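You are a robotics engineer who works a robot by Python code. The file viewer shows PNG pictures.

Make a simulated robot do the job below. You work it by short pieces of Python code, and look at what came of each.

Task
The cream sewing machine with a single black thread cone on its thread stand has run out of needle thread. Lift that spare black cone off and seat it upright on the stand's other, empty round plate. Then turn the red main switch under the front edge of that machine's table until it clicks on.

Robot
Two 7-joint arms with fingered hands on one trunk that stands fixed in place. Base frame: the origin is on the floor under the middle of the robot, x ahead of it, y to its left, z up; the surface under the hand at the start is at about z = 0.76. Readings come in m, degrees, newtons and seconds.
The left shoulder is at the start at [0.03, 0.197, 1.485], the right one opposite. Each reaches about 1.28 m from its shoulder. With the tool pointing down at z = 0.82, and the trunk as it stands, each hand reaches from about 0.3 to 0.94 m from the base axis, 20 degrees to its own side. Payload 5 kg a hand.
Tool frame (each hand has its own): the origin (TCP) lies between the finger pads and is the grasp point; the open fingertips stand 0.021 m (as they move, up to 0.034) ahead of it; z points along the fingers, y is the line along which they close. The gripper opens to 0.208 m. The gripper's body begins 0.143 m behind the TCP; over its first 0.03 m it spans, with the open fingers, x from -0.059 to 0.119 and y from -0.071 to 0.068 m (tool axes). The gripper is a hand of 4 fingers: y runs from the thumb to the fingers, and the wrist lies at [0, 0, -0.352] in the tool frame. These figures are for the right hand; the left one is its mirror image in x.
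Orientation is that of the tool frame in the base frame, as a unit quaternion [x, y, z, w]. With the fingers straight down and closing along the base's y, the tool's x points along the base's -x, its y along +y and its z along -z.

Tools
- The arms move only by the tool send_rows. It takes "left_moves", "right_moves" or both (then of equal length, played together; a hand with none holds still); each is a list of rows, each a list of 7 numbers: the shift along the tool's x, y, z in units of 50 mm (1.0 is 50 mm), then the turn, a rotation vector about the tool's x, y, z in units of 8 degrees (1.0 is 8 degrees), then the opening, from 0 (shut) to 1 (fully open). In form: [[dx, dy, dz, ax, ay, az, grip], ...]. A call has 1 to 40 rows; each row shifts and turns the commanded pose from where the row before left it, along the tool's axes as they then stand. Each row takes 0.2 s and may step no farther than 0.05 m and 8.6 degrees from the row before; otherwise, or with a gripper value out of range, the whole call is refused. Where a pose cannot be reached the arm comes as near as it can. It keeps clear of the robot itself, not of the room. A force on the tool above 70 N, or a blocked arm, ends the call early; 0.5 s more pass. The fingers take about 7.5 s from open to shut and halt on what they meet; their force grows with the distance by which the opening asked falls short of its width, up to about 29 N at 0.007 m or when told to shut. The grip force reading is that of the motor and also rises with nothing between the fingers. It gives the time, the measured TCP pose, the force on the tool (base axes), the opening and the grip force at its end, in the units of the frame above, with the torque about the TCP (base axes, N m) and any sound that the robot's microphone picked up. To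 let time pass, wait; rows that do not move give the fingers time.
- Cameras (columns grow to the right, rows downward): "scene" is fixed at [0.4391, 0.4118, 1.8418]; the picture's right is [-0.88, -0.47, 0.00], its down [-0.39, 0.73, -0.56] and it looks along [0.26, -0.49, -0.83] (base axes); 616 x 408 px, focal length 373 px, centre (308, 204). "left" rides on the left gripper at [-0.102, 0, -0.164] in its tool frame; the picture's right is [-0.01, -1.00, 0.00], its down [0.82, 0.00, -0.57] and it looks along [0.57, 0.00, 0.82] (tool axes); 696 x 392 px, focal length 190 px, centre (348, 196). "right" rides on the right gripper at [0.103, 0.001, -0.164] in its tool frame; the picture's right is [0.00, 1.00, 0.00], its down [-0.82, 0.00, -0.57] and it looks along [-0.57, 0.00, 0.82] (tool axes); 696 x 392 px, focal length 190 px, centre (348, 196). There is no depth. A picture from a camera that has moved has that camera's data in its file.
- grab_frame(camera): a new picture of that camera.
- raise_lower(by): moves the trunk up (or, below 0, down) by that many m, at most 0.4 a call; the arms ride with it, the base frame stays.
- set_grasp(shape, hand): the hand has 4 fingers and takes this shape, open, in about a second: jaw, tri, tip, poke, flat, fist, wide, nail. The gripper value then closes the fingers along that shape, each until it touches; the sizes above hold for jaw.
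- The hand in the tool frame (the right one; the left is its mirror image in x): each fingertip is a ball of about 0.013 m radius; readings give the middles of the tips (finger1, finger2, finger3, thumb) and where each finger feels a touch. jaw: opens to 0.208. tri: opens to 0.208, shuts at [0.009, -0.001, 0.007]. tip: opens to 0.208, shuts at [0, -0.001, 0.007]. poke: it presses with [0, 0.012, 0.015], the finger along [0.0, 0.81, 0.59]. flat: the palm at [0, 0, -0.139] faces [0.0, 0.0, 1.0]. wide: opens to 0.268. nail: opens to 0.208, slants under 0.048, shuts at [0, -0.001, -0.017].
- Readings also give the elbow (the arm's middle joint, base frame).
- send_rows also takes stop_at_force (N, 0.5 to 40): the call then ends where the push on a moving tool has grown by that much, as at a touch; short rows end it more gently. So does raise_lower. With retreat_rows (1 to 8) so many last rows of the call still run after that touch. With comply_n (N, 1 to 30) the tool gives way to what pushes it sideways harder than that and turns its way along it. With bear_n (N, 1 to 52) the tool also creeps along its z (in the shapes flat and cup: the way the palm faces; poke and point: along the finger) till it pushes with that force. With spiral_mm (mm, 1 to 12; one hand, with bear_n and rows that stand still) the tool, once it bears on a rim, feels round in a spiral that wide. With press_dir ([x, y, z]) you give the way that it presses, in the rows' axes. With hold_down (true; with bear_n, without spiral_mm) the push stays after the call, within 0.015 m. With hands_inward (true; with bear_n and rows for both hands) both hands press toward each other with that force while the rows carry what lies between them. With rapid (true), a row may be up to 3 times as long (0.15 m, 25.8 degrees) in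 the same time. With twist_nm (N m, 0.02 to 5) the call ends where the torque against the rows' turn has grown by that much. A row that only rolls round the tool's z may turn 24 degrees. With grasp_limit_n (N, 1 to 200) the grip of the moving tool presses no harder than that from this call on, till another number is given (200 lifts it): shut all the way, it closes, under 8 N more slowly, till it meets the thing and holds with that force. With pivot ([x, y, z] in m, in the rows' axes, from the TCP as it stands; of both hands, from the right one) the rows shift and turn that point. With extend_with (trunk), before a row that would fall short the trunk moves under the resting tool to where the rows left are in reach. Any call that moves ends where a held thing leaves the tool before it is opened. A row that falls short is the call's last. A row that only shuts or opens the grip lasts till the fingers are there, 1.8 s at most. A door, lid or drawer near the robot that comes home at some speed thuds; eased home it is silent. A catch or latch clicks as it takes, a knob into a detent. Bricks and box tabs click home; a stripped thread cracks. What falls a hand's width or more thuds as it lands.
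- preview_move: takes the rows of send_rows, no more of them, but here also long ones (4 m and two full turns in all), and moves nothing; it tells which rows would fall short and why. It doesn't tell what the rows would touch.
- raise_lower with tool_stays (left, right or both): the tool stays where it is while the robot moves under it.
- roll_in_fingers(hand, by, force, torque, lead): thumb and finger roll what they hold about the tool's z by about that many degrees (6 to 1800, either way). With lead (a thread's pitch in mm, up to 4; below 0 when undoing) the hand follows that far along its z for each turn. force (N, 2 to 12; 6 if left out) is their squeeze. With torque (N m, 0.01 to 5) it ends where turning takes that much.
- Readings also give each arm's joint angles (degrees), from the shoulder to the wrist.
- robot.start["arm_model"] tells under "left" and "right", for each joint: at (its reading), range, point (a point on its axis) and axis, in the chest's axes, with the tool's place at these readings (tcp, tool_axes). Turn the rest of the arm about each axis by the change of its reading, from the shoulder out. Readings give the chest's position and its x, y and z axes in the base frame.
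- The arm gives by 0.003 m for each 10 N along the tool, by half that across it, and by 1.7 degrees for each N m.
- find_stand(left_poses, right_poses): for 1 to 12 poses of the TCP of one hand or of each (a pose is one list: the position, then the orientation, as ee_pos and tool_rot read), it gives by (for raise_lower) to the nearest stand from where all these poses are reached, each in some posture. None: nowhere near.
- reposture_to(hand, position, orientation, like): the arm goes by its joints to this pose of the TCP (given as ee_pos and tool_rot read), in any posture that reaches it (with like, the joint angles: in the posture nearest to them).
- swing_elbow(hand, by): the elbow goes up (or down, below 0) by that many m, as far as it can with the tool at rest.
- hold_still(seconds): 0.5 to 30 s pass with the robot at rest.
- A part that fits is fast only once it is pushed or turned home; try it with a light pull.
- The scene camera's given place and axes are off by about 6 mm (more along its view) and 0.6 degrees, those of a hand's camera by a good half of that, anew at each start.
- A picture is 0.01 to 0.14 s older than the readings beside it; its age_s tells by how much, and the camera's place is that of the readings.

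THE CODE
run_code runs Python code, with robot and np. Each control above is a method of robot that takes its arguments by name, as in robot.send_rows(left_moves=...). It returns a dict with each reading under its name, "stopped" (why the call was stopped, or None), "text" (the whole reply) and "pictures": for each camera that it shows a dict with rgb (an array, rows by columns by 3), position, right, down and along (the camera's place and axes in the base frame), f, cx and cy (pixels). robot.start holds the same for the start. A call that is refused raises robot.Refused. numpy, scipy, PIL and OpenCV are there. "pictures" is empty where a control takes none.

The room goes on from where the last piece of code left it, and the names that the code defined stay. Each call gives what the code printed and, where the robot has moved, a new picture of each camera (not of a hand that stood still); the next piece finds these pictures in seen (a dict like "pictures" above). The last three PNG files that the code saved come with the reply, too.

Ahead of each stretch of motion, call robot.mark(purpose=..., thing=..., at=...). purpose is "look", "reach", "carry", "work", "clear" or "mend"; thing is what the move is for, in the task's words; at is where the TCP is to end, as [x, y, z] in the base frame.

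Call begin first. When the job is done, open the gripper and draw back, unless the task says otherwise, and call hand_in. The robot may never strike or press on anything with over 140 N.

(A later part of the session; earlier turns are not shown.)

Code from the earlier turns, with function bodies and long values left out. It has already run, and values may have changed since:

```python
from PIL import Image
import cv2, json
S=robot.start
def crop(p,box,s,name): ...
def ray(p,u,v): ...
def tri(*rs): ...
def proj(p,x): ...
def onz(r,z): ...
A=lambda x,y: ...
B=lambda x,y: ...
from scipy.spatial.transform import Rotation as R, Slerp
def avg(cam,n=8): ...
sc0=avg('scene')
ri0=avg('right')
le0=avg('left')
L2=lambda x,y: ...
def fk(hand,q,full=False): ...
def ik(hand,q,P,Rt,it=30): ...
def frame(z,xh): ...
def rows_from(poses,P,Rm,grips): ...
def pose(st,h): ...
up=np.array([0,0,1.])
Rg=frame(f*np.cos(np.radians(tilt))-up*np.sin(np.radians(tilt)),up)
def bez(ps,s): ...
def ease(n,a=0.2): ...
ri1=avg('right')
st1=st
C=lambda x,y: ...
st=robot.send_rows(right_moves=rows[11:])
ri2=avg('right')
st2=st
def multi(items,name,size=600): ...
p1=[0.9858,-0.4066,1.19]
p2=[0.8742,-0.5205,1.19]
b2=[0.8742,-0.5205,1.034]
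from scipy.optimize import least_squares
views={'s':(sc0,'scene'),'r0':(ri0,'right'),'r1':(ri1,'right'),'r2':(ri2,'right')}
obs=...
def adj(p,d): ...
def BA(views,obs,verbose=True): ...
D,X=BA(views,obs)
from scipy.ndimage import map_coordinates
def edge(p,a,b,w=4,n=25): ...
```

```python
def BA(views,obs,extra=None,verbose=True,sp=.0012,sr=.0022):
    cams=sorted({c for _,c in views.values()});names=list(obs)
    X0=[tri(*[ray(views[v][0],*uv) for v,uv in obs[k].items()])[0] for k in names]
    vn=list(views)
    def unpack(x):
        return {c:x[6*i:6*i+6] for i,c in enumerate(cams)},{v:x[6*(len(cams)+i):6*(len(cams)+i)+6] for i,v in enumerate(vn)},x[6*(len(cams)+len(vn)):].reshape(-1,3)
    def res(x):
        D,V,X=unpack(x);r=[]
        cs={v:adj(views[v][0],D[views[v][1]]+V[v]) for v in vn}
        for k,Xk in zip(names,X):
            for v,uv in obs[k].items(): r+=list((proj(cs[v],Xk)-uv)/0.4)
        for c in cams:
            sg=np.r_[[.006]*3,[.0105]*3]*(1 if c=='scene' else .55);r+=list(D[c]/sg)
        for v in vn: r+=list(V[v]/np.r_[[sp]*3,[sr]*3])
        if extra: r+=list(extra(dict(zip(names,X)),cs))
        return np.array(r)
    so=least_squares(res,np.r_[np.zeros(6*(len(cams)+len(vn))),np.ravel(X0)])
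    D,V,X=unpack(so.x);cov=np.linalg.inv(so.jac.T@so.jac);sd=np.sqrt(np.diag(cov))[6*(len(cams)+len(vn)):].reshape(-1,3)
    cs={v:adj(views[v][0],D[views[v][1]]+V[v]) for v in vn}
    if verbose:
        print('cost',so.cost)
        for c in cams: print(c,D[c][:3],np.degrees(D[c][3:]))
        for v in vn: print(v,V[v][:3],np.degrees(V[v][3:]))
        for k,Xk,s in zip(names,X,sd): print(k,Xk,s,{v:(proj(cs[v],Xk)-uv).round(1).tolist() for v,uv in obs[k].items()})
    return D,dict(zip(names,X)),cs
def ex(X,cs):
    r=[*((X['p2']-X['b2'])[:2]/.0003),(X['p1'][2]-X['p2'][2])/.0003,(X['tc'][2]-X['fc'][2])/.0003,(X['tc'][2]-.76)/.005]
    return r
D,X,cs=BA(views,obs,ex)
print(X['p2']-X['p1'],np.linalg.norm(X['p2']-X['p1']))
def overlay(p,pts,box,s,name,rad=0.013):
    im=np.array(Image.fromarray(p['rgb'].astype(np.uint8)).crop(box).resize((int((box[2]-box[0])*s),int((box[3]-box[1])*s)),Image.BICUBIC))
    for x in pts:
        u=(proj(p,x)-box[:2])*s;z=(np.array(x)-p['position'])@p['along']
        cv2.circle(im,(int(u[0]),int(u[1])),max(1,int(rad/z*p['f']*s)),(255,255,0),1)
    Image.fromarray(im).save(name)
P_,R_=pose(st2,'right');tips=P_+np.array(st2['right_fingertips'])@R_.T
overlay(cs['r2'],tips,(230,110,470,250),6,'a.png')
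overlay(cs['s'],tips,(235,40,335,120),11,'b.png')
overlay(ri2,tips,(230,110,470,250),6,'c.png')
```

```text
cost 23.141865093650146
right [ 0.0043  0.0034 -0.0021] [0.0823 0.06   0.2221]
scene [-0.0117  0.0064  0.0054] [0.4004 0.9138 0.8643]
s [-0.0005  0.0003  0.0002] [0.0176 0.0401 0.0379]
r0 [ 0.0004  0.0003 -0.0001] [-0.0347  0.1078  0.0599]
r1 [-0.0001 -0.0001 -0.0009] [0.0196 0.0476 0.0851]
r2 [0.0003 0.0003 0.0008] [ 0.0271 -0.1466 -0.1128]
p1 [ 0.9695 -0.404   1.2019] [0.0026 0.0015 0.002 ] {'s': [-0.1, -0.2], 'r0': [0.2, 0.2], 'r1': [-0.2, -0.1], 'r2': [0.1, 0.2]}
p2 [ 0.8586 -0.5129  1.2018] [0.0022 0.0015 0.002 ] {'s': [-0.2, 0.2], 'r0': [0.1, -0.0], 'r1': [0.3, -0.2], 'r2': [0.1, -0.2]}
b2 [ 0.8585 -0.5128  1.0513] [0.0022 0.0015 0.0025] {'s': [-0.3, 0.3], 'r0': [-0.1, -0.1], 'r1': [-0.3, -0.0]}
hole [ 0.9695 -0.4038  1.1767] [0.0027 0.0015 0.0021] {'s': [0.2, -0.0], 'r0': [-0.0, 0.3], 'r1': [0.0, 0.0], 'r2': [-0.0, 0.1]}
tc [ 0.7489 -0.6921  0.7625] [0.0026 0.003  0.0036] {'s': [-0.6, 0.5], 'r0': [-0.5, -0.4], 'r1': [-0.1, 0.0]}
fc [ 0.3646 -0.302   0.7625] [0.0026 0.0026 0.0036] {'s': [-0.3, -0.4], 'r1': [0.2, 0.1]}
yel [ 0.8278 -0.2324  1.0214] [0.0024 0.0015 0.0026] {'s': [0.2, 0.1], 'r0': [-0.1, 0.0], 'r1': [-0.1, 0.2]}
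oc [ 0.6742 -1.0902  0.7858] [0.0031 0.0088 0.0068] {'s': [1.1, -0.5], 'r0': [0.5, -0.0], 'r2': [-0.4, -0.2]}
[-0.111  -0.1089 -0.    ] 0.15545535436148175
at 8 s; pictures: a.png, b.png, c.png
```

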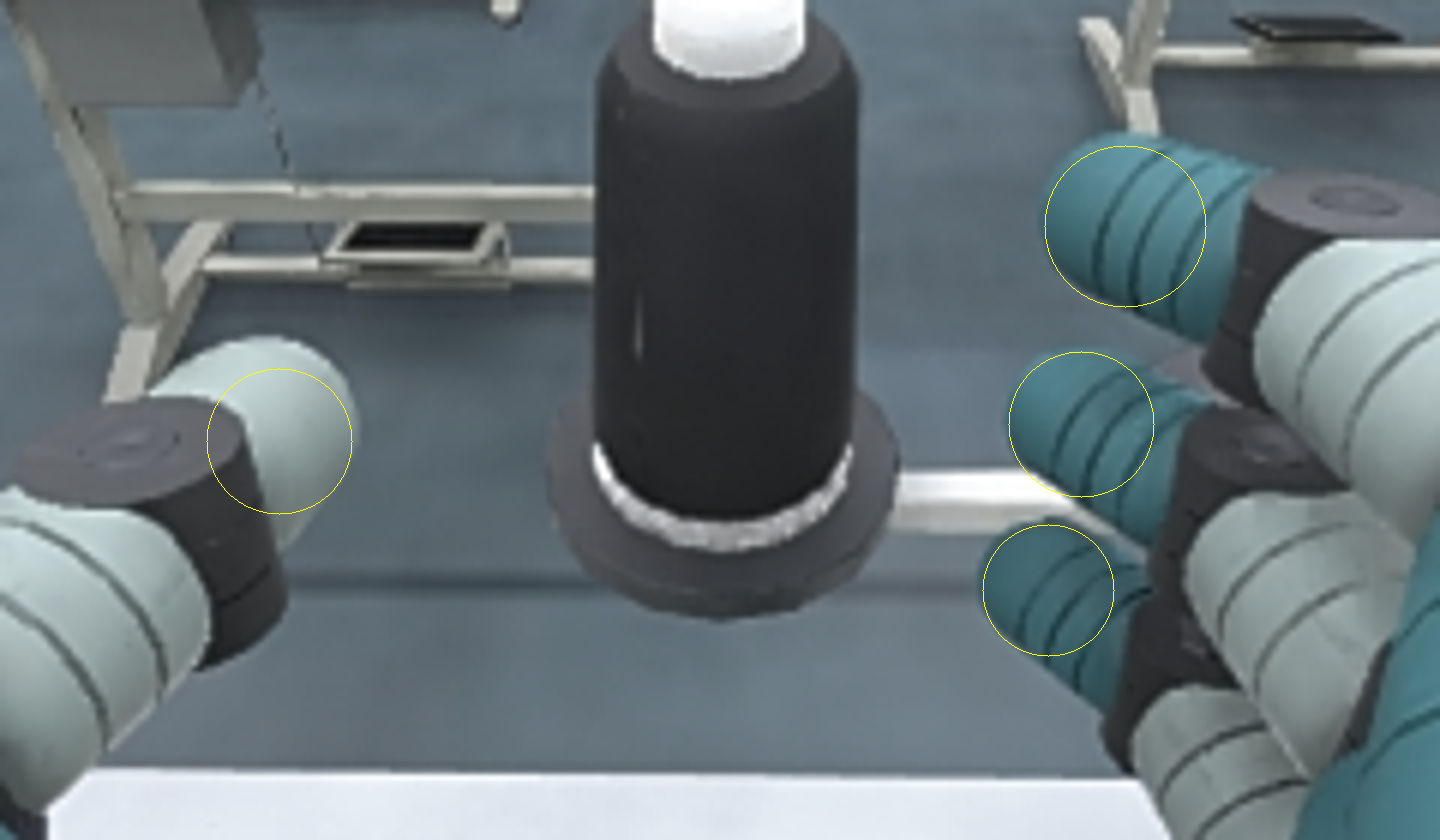

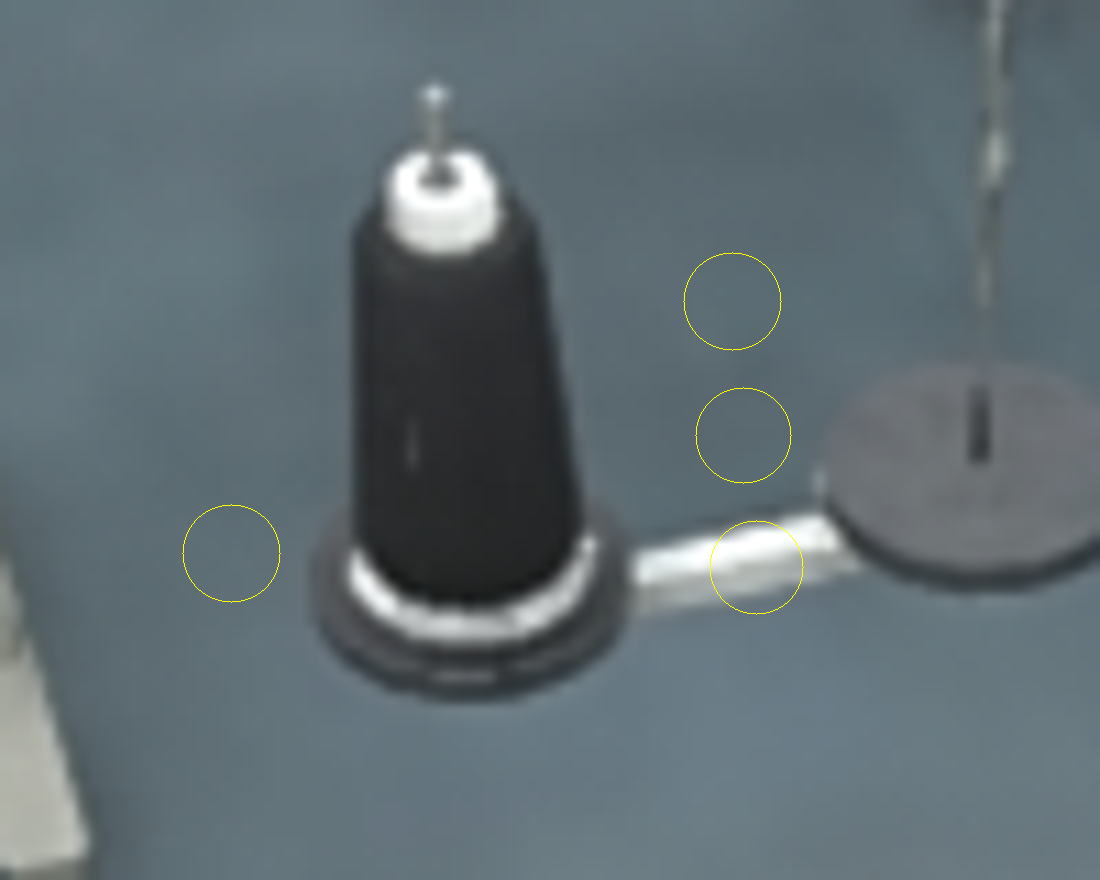

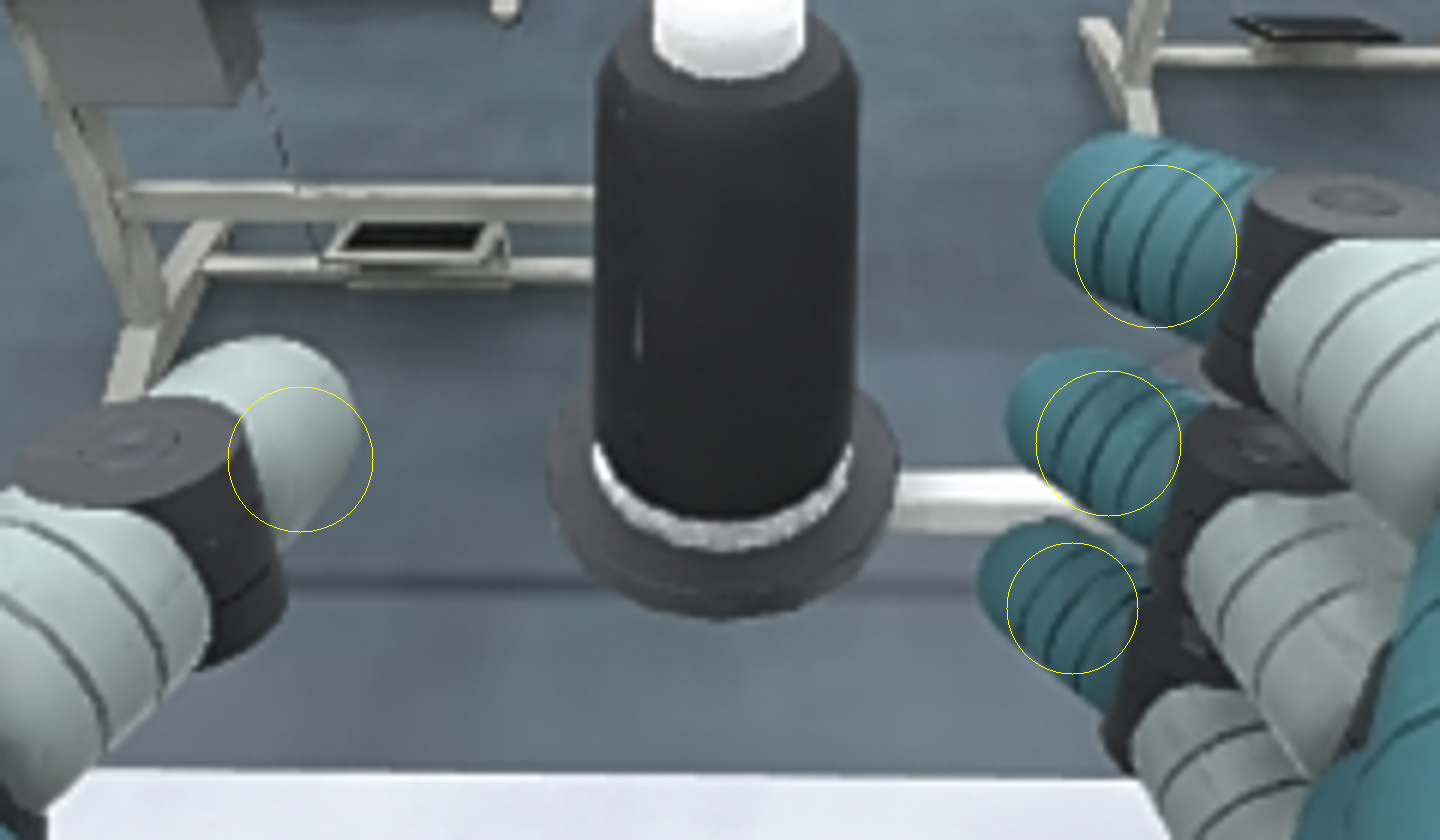

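```python
def line(st,h,P1,R1,g0,g1,n,a=0.3):
    P0_,R0_=pose(st,h)
    rv=np.zeros(3) if R1 is None else R.from_matrix(R1@R0_.T).as_rotvec()
    ps=[(P0_+(P1-P0_)*s,R.from_rotvec(rv*s).as_matrix()@R0_) for s in ease(n,a)]
    return rows_from(ps,P0_,R0_,np.linspace(g0,g1,n+1)[1:])
def shift_rows(ds,Rm,g):
    return [[*map(float,Rm.T@np.array(d)/0.05),0.,0.,0.,float(gg)] for d,gg in zip(ds,np.broadcast_to(g,len(ds)))]
def steps(d,n,a=0.3): return np.diff(np.r_[0,ease(n,a)])[:,None]*np.array(d)
def show(st,h):
    print('\n'.join(l for l in st['text'].split('\n') if not l.startswith(('left' if h=='right' else 'right','chest'))))
cone=np.array([0.9683,-0.4034,1.112])
Pgr=cone-0.005*Rg[:,2]+0.0008*Rg[:,1]
d=Pgr-np.array(st['right_ee_pos']);print(d,Rg.T@d)
robot.mark(purpose="reach",thing="spare black thread cone",at=Pgr.tolist())
st=robot.send_rows(right_moves=shift_rows(steps(d,7),Rg,np.linspace(.55,.40,8)[1:]))
show(st,'right')
ri3=avg('right');sc3=avg('scene');st3=st
crop(ri3,(230,40,580,280),4,'a.png')
crop(sc3,(230,30,350,140),8,'b.png')
c3=adj(ri3,D['right']);print(proj(c3,X['p1']),proj(c3,X['p2']),proj(c3,X['hole']))
multi([(ri3,proj(c3,X[k]),20) for k in ('p1','p2','hole')],'c.png',400)
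```

```text
[ 0.0435 -0.0565 -0.0179] [0.001  0.0098 0.0728]
time_s: 10.2
right_ee_pos: [0.9658, -0.4026, 1.1124]
right_tool_rot: [0.733, -0.299, 0.566, 0.23]
right_contact_force: [-0.3, -0.1, 0.3]
right_wrist_torque: [-0.01, -0.01, 0.02]
right_grip_width: 0.0809
right_grasp_force: 0.0
right_shape: jaw
right_fingertips: [[0.0374, 0.0543, 0.0075], [0.0, 0.0537, 0.0087], [-0.0377, 0.0543, 0.0084], [-0.0001, -0.0532, 0.0055]]
right_joint angles: [-12.4, 75.3, -26.1, 84.2, -122.5, 56.8, -107.2]
right_elbow: [0.497, -0.1481, 1.5955]
right joints allow a turn about the tool's z of: [320.0, -80.0]
trunk travel left (down, up): [-0.338, 0.152]
[339.7116  90.6548] [569.9506  90.3832] [340.9226 124.8169]
at 10 s; pictures: scene, right, a.png, b.png, c.png
```

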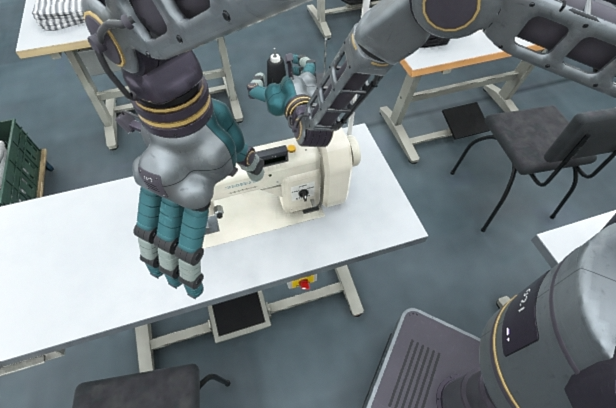

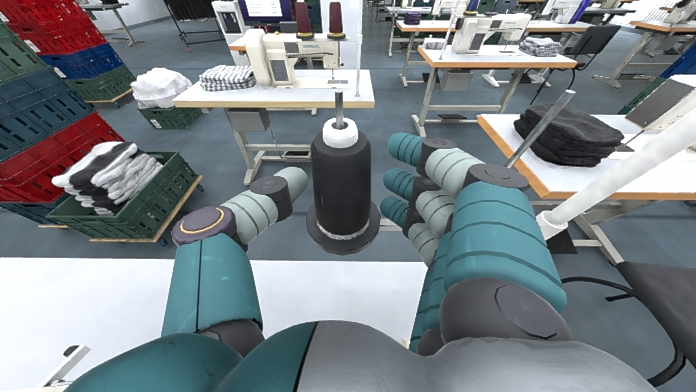

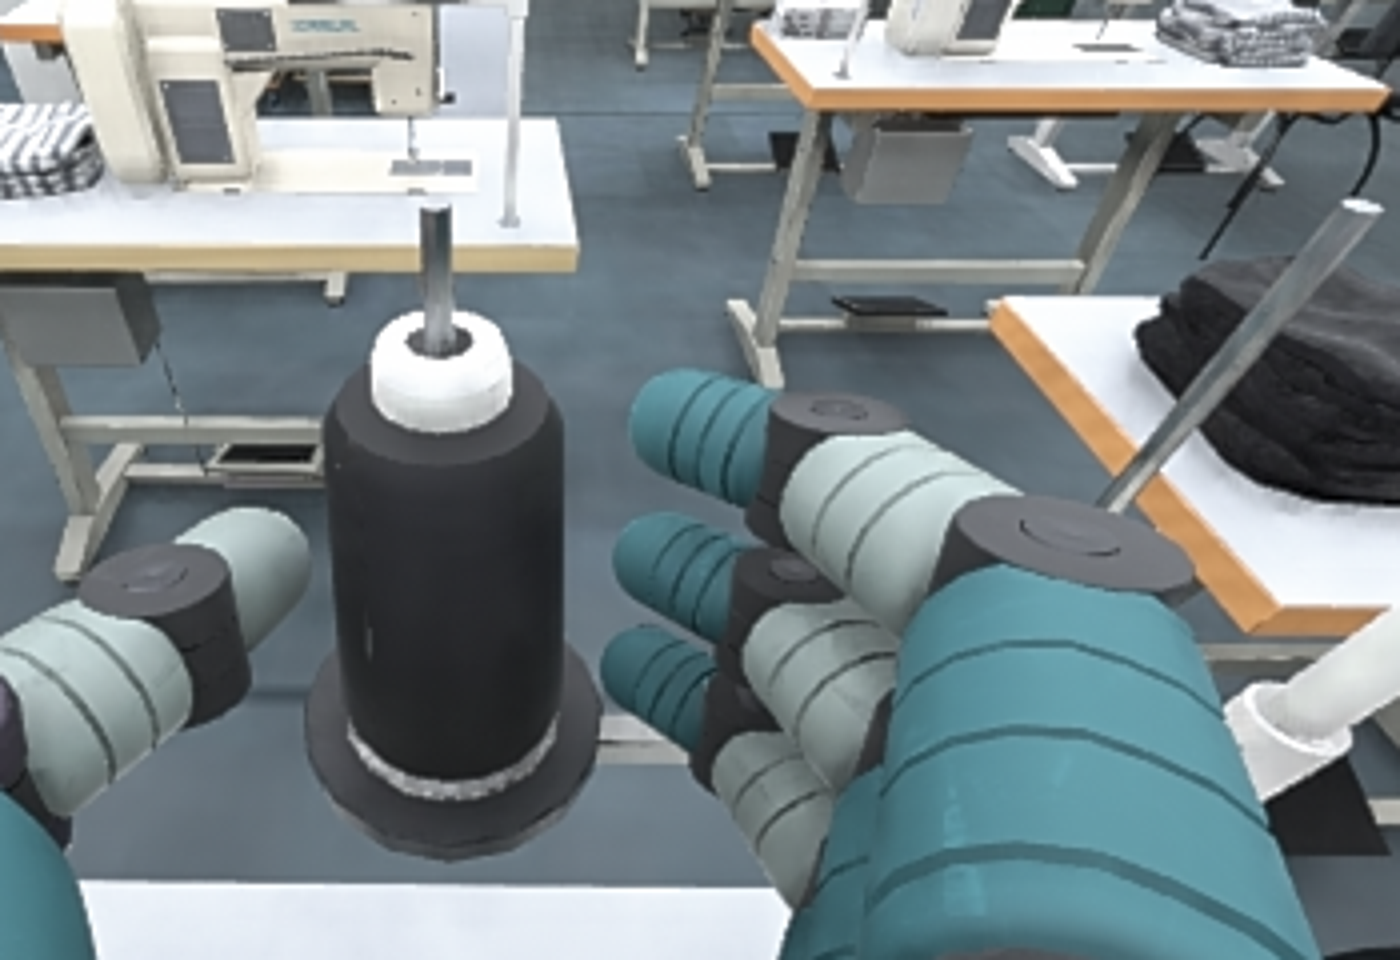

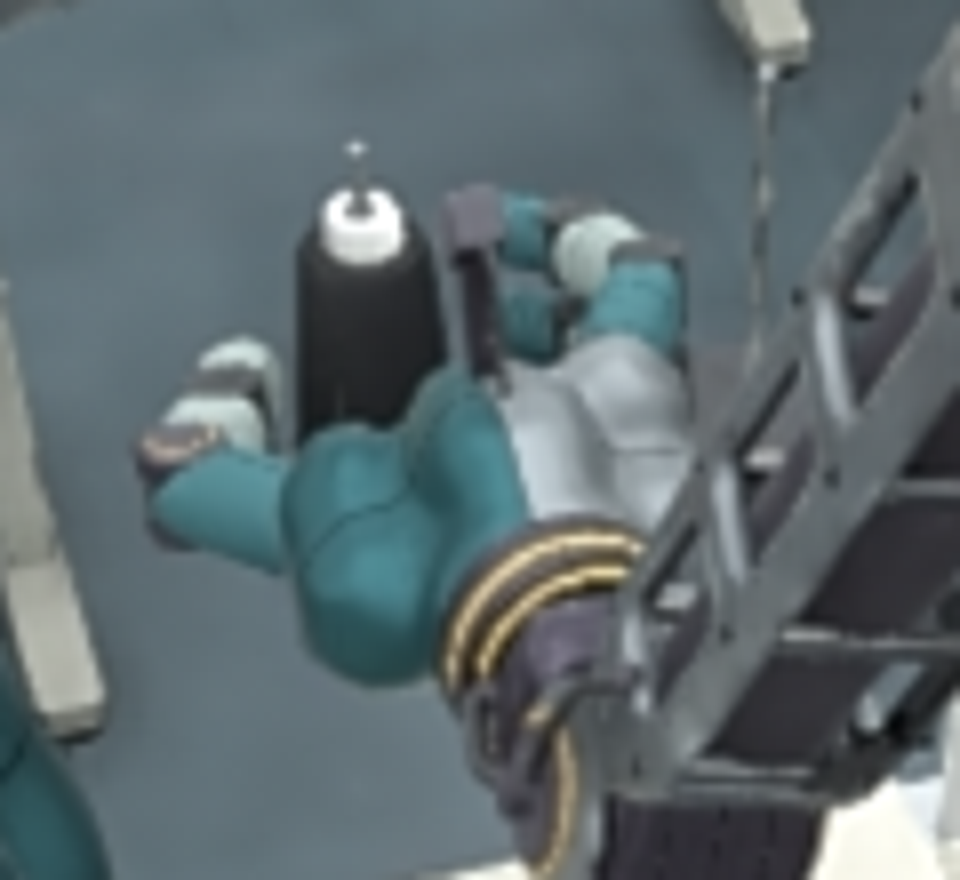

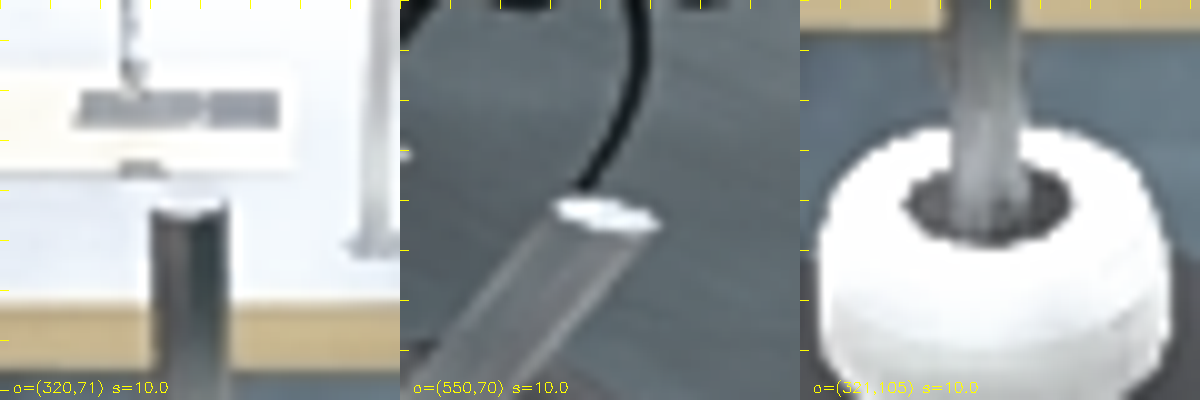

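```python
views['r3']=(ri3,'right')
obs['p1']['r3']=(339.0,91.5);obs['p2']['r3']=(570.6,91.4);obs['hole']['r3']=(339.9,125.4)
def ex(X,cs):
    r=[*((X['p2']-X['b2'])[:2]/.0003),(X['p1'][2]-X['p2'][2])/.0003,(X['tc'][2]-X['fc'][2])/.0003,(X['tc'][2]-.76)/.008]
    P_,R_=pose(st2,'right');tips=P_+np.array(st2['right_fingertips'])@R_.T
    for t,uv in zip(tips[:2],[(301.5,66.8),(302.5,79)]): r+=list((proj(cs['s'],t)-uv)/0.7)
    return r
D,X,cs=BA(views,obs,ex)
print(X['p2']-X['p1'],np.linalg.norm(X['p2']-X['p1']))
P_,R_=pose(st3,'right');print('cone axis in tool',R_.T@(np.r_[X['hole'][:2],P_[2]-0.0015]-P_))
tips=P_+np.array(st3['right_fingertips'])@R_.T
overlay(cs['r3'],tips,(230,110,470,250),6,'a.png')
# pole position and the knuckles' reach
print(tri(ray(cs['s'],230+760/6,460/6),ray(cs['r0'],250+279/5,100+345/5),ray(cs['r3'],230+1300/4,40+712/4)))
print('knuckle',tri(ray(cs['s'],230+650/8,30+246/8),ray(cs['r3'],230+1070/4,40+535/4)))
k=tri(ray(cs['s'],230+650/8,30+246/8),ray(cs['r3'],230+1070/4,40+535/4))[0];print(R_.T@(k-P_))
o,dd=ray(cs['r3'],230+1195/4,40+570/4);o=R_.T@(o-P_);dd=R_.T@dd;print('outer',o+dd*(0.051-o[0])/dd[0])
o,dd=ray(cs['r3'],230+1070/4,40+535/4);o=R_.T@(o-P_);dd=R_.T@dd;print('ctr',o+dd*(0.051-o[0])/dd[0])
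```

```text
cost 23.90026512854654
right [ 0.0046  0.0035 -0.0012] [0.0929 0.0978 0.2114]
scene [-0.0113  0.0069  0.0069] [0.4034 0.9079 0.8376]
s [-0.0005  0.0003  0.0003] [0.0177 0.0399 0.0368]
r0 [ 0.0005  0.0001 -0.0001] [-0.01    0.1101  0.0572]
r1 [-0.     -0.0001 -0.0009] [0.0093 0.0537 0.0953]
r2 [-0.0001  0.0007  0.0005] [ 0.015  -0.1538 -0.098 ]
r3 [ 0.0002 -0.0003  0.0003] [-0.0009  0.0043 -0.0238]
p1 [ 0.9687 -0.4034  1.2013] [0.0018 0.0014 0.0015] {'s': [-0.0, -0.2], 'r0': [0.2, 0.2], 'r1': [-0.1, -0.1], 'r2': [0.1, 0.3], 'r3': [-0.0, -0.1]}
p2 [ 0.8582 -0.512   1.2013] [0.0015 0.0013 0.0015] {'s': [-0.2, 0.2], 'r0': [0.2, -0.0], 'r1': [0.3, -0.2], 'r2': [0.1, -0.2], 'r3': [-0.0, -0.1]}
b2 [ 0.8581 -0.512   1.051 ] [0.0015 0.0014 0.0019] {'s': [-0.3, 0.3], 'r0': [-0.1, -0.1], 'r1': [-0.3, -0.0]}
hole [ 0.9689 -0.4032  1.1764] [0.0019 0.0014 0.0016] {'s': [0.2, -0.1], 'r0': [-0.0, 0.3], 'r1': [-0.0, 0.1], 'r2': [-0.2, 0.0], 'r3': [0.1, 0.1]}
tc [ 0.7486 -0.6908  0.7631] [0.0022 0.0031 0.0039] {'s': [-0.6, 0.5], 'r0': [-0.5, -0.4], 'r1': [-0.1, 0.1]}
fc [ 0.3648 -0.3016  0.763 ] [0.0023 0.0025 0.0039] {'s': [-0.3, -0.4], 'r1': [0.2, 0.1]}
yel [ 0.8273 -0.232   1.0211] [0.002  0.0014 0.0023] {'s': [0.1, 0.1], 'r0': [-0.1, 0.0], 'r1': [-0.1, 0.2]}
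oc [ 0.6741 -1.0876  0.7868] [0.0025 0.0086 0.0067] {'s': [1.1, -0.5], 'r0': [0.5, -0.0], 'r2': [-0.4, -0.2]}
[-0.1105 -0.1086 -0.    ] 0.15497941510311816
cone axis in tool [-0.0008 -0.0017  0.0029]
(array([ 0.7749, -0.5925,  1.0461]), [0.0003, 0.0038, 0.0041])
knuckle (array([ 0.8632, -0.4278,  1.1789]), [0.0002, 0.0002])
[ 0.0503  0.0896 -0.0709]
outer [ 0.051   0.0981 -0.0822]
ctr [ 0.051   0.0881 -0.0725]
at 10 s; pictures: a.png
```

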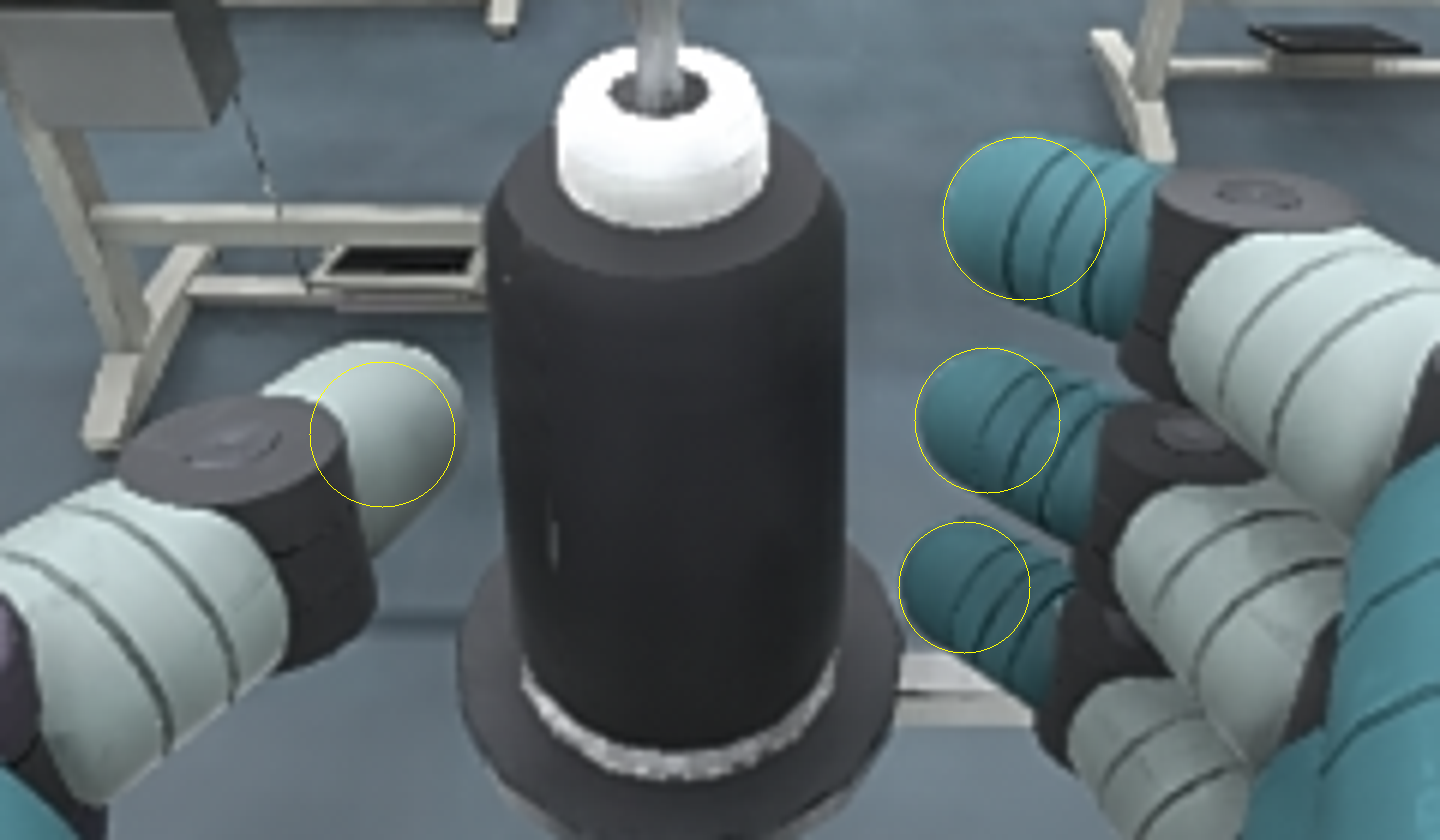

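```python
rows=[[0,-0.0015/.05,-0.0008/.05,0,0,0,0.37],[0,-0.0015/.05,-0.0008/.05,0,0,0,0.34],[0,0,0,0,0,0,0.0],[0,0,0,0,0,0,0.0],[0,0,0,0,0,0,0.0]]
st=robot.send_rows(right_moves=rows,grasp_limit_n=12)
show(st,'right')
ri4=avg('right');st4=st
crop(ri4,(230,60,470,270),5,'a.png')
```

```text
time_s: 12.9
right_ee_pos: [0.9672, -0.3988, 1.1133]
right_tool_rot: [0.734, -0.3, 0.564, 0.229]
right_contact_force: [0.0, -0.3, 0.4]
right_mean force: [0.45, -0.15, 0.48]
right_wrist_torque: [0.02, -0.02, -0.04]
right_grip_width: 0.0527
right_grasp_force: 11.8
right_shape: jaw
right_fingertips: [[0.0369, 0.0334, 0.0077], [0.0002, 0.0396, 0.0084], [-0.037, 0.0435, 0.0079], [0.0, -0.0409, 0.0052]]
right_touch: [[0.0349, 0.0246, 0.0058], [-0.0023, 0.029, 0.0061], [-0.0376, 0.032, 0.0107], [-0.0013, -0.0283, 0.0039]]
right_joint angles: [-12.2, 75.3, -25.5, 83.8, -122.4, 57.0, -107.8]
right_elbow: [0.4977, -0.1495, 1.5921]
right joints allow a turn about the tool's z of: [320.0, -70.0]
trunk travel left (down, up): [-0.338, 0.152]
at 13 s; pictures: scene, right, a.png
```

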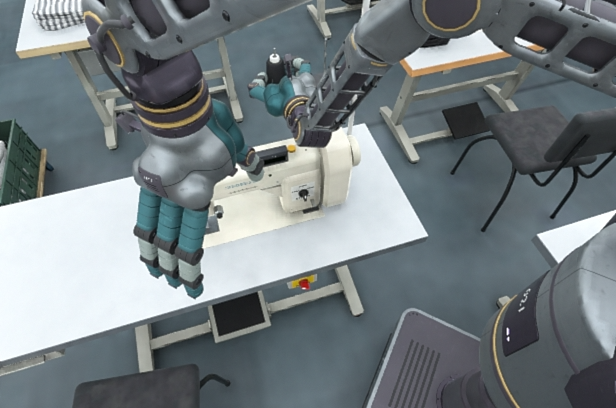

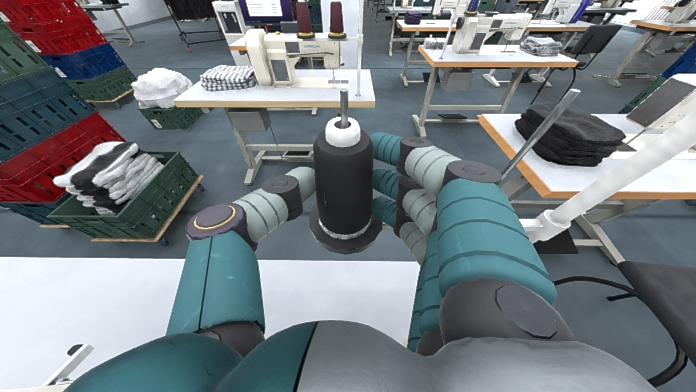

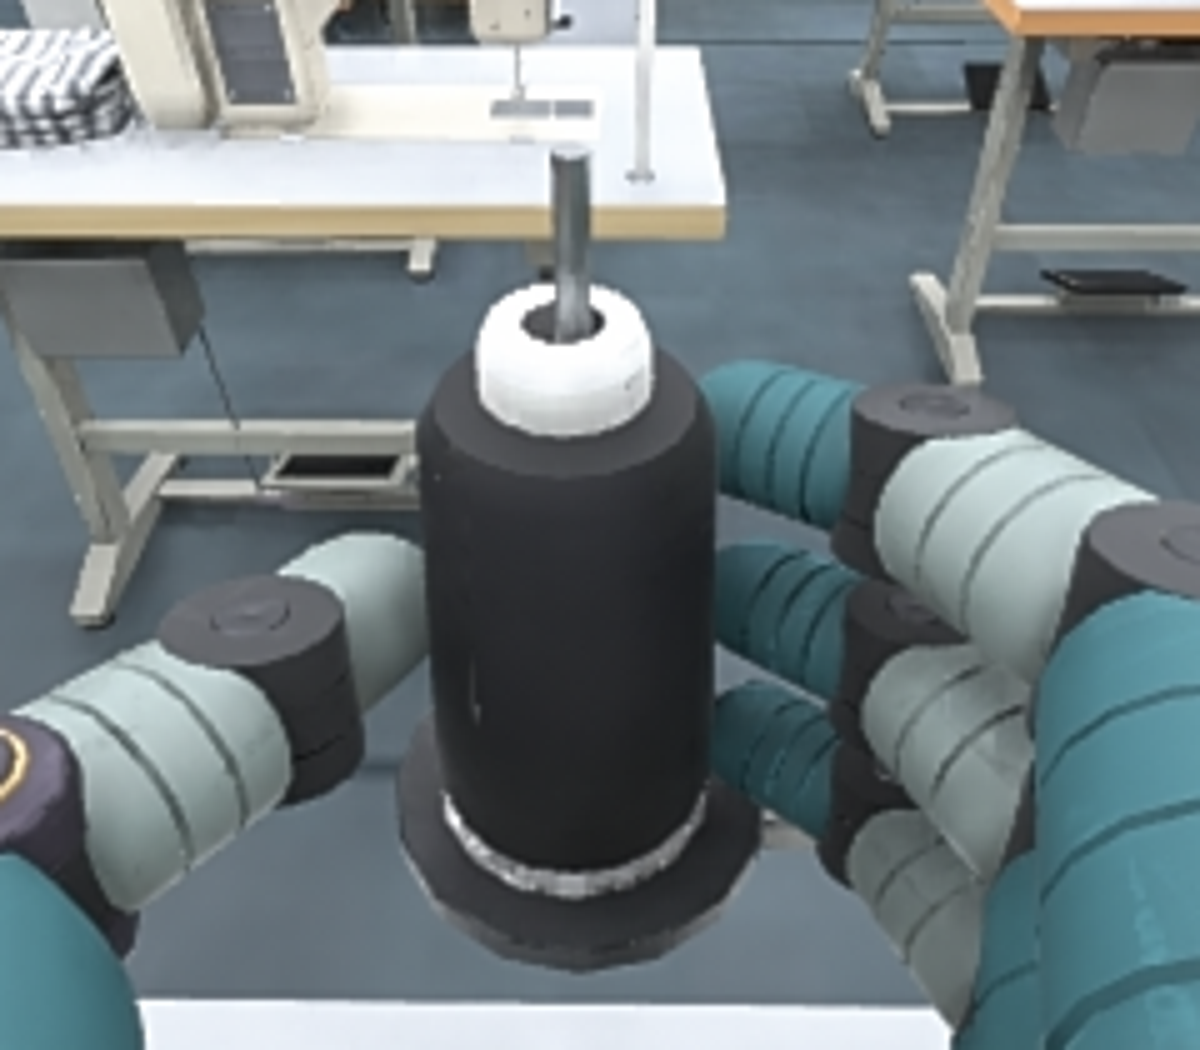

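```python
Pg4=np.array([0.9668,-0.3991,1.1133])
d12=np.array([-0.1105,-0.1086,0])
lift=0.166
rows=shift_rows(steps(up*lift+0.001*Rg[:,1],14),Rg,0)
print(robot.preview_move(right_moves=rows+shift_rows(steps(d12,8),Rg,0)+shift_rows(steps(-up*lift,10),Rg,0))['text'])
robot.mark(purpose="carry",thing="spare black thread cone",at=(Pg4+d12).tolist())
st=robot.send_rows(right_moves=rows)
show(st,'right')
ri5=avg('right');sc5=avg('scene');st5=st
crop(ri5,(230,60,470,270),5,'a.png')
crop(sc5,(230,0,380,130),7,'b.png')
```

```text
every row is in reach
right fingertips at the last pose, as now bent (base frame): [[0.844, -0.543, 1.146], [0.834, -0.542, 1.11], [0.825, -0.536, 1.075], [0.888, -0.481, 1.111]]
time_s: 16.0
right_ee_pos: [0.9652, -0.3986, 1.2779]
right_tool_rot: [0.735, -0.3, 0.564, 0.229]
right_contact_force: [0.3, 0.6, -1.6]
right_wrist_torque: [0.02, 0.0, 0.01]
right_grip_width: 0.0526
right_grasp_force: 11.7
right_shape: jaw
right_fingertips: [[0.0369, 0.0334, 0.0077], [0.0002, 0.0396, 0.0084], [-0.037, 0.0435, 0.0079], [0.0, -0.0409, 0.0052]]
right_touch: [[0.035, 0.0239, 0.0056], [-0.0017, 0.0284, 0.006], [-0.0369, 0.0318, 0.0106], [-0.0007, -0.0281, 0.0043]]
right_joint angles: [-18.3, 59.1, -26.8, 93.3, -119.7, 53.9, -116.3]
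right_elbow: [0.4448, -0.1581, 1.7264]
right joints allow a turn about the tool's z of: [330.0, -150.0]
trunk travel left (down, up): [-0.338, 0.152]
at 16 s; pictures: scene, right, a.png, b.png
```

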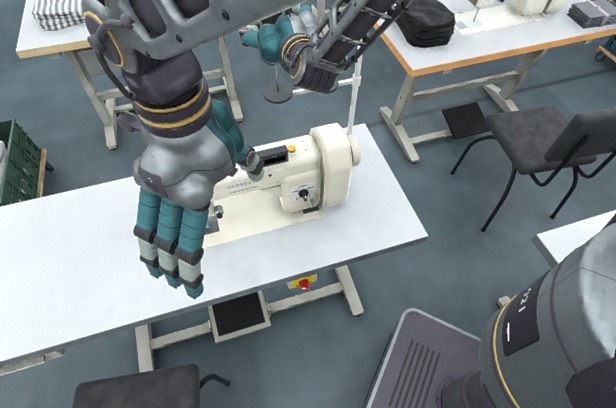

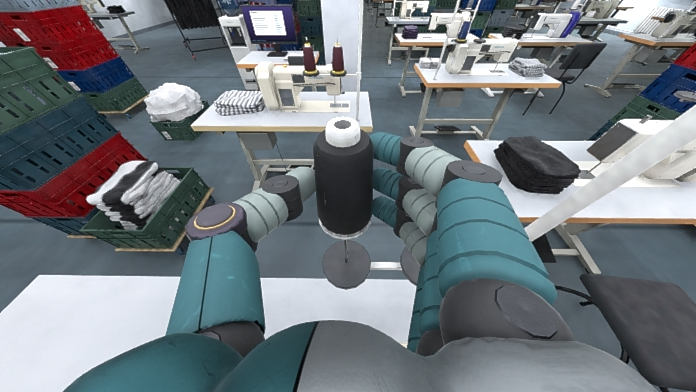

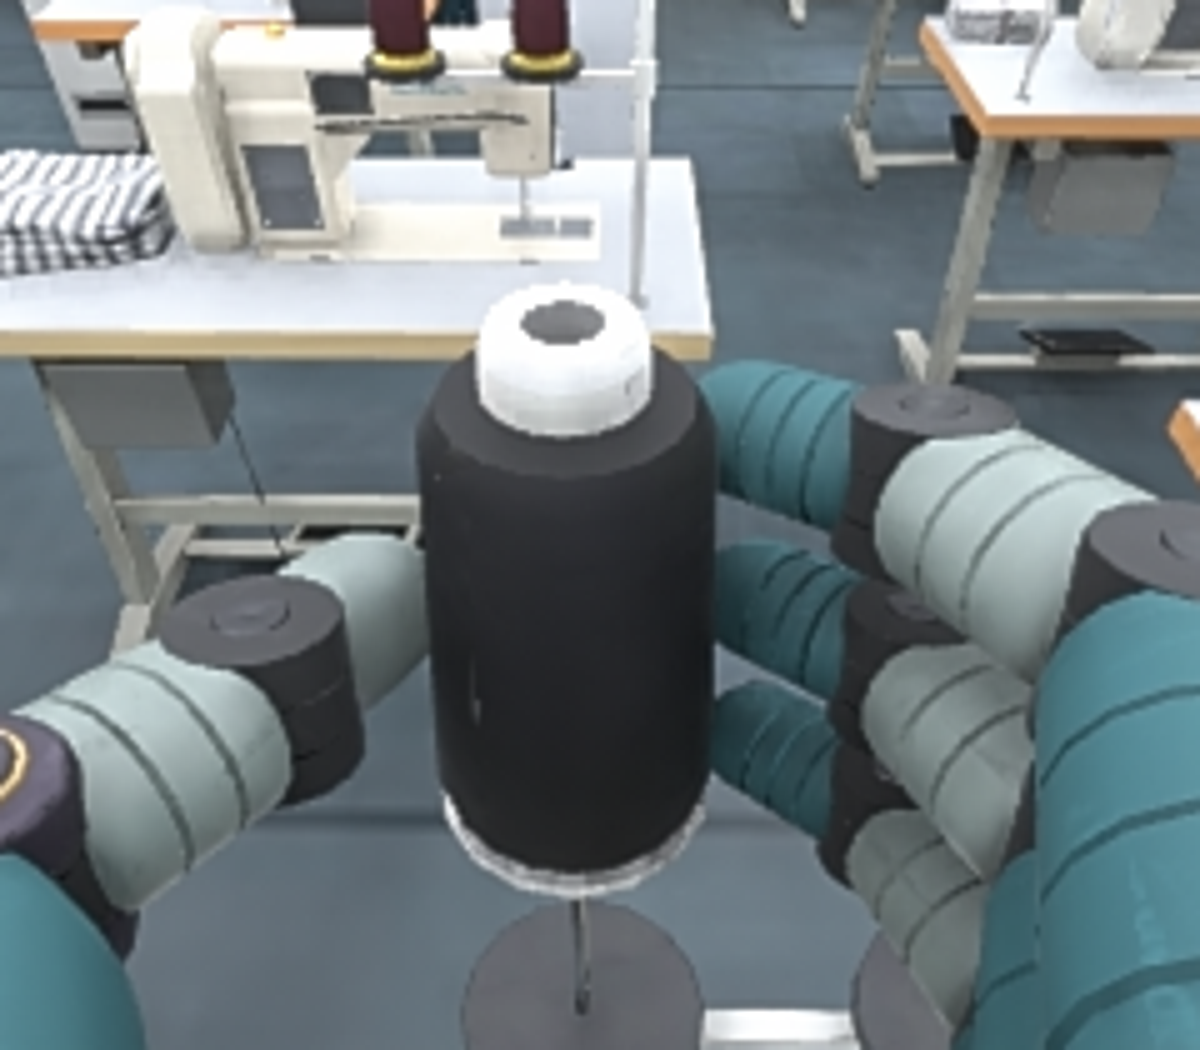

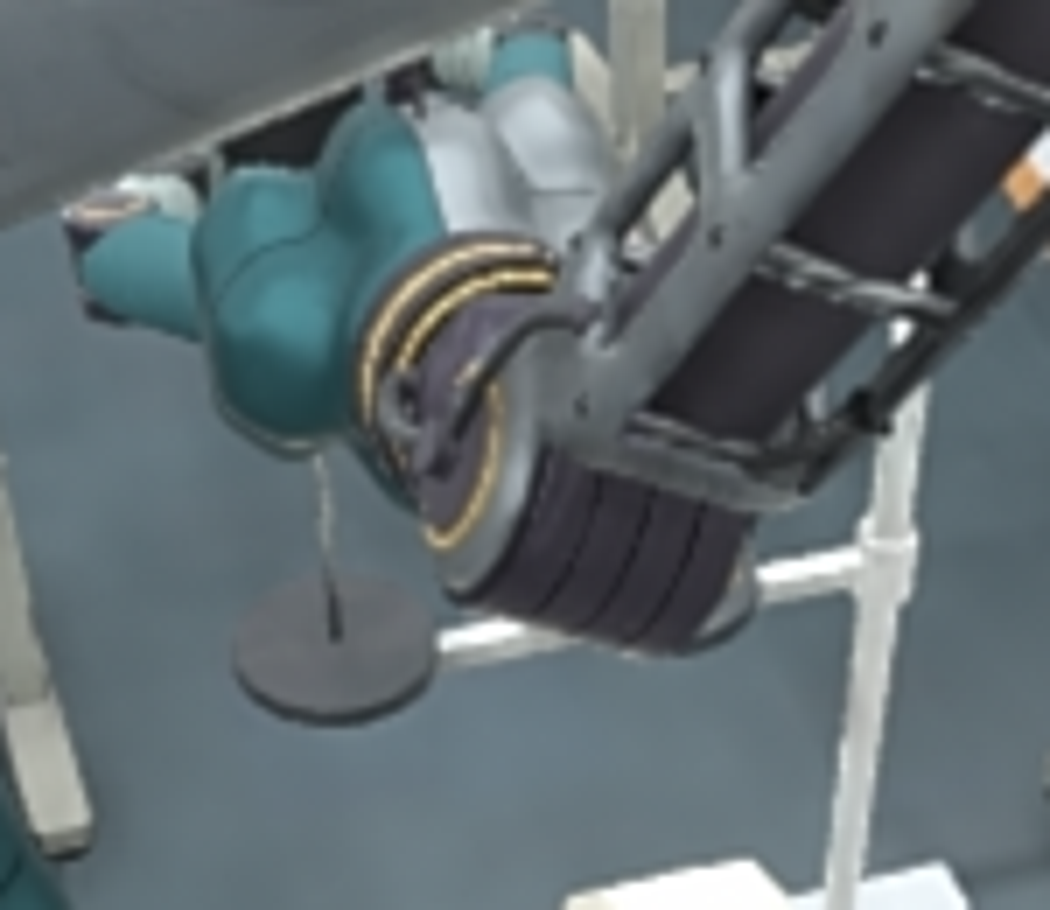

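```python
st=robot.send_rows(right_moves=shift_rows(steps(d12,10),Rg,0))
show(st,'right')
ri6=avg('right');sc6=avg('scene');st6=st
multi([(ri5,(346,255),40),(ri6,(346,255),40)],'a.png',720)
crop(sc6,(250,0,400,130),7,'b.png')
```

```text
time_s: 19.2
right_ee_pos: [0.8545, -0.5084, 1.2773]
right_tool_rot: [0.734, -0.3, 0.564, 0.229]
right_contact_force: [-0.5, 0.3, -1.4]
right_wrist_torque: [0.01, 0.01, 0.0]
right_grip_width: 0.0526
right_grasp_force: 12.0
right_shape: jaw
right_fingertips: [[0.0369, 0.0334, 0.0077], [0.0002, 0.0396, 0.0084], [-0.037, 0.0435, 0.0079], [0.0, -0.0409, 0.0052]]
right_touch: [[0.0353, 0.0239, 0.0059], [-0.0018, 0.029, 0.0062], [-0.0366, 0.031, 0.011], [-0.0003, -0.0273, 0.004]]
right_joint angles: [-13.8, 50.1, -30.8, 111.4, -137.1, 57.6, -101.4]
right_elbow: [0.4169, -0.2232, 1.7712]
right joints allow a turn about the tool's z of: [330.0, -140.0]
trunk travel left (down, up): [-0.338, 0.152]
at 19 s; pictures: scene, right, a.png, b.png
```

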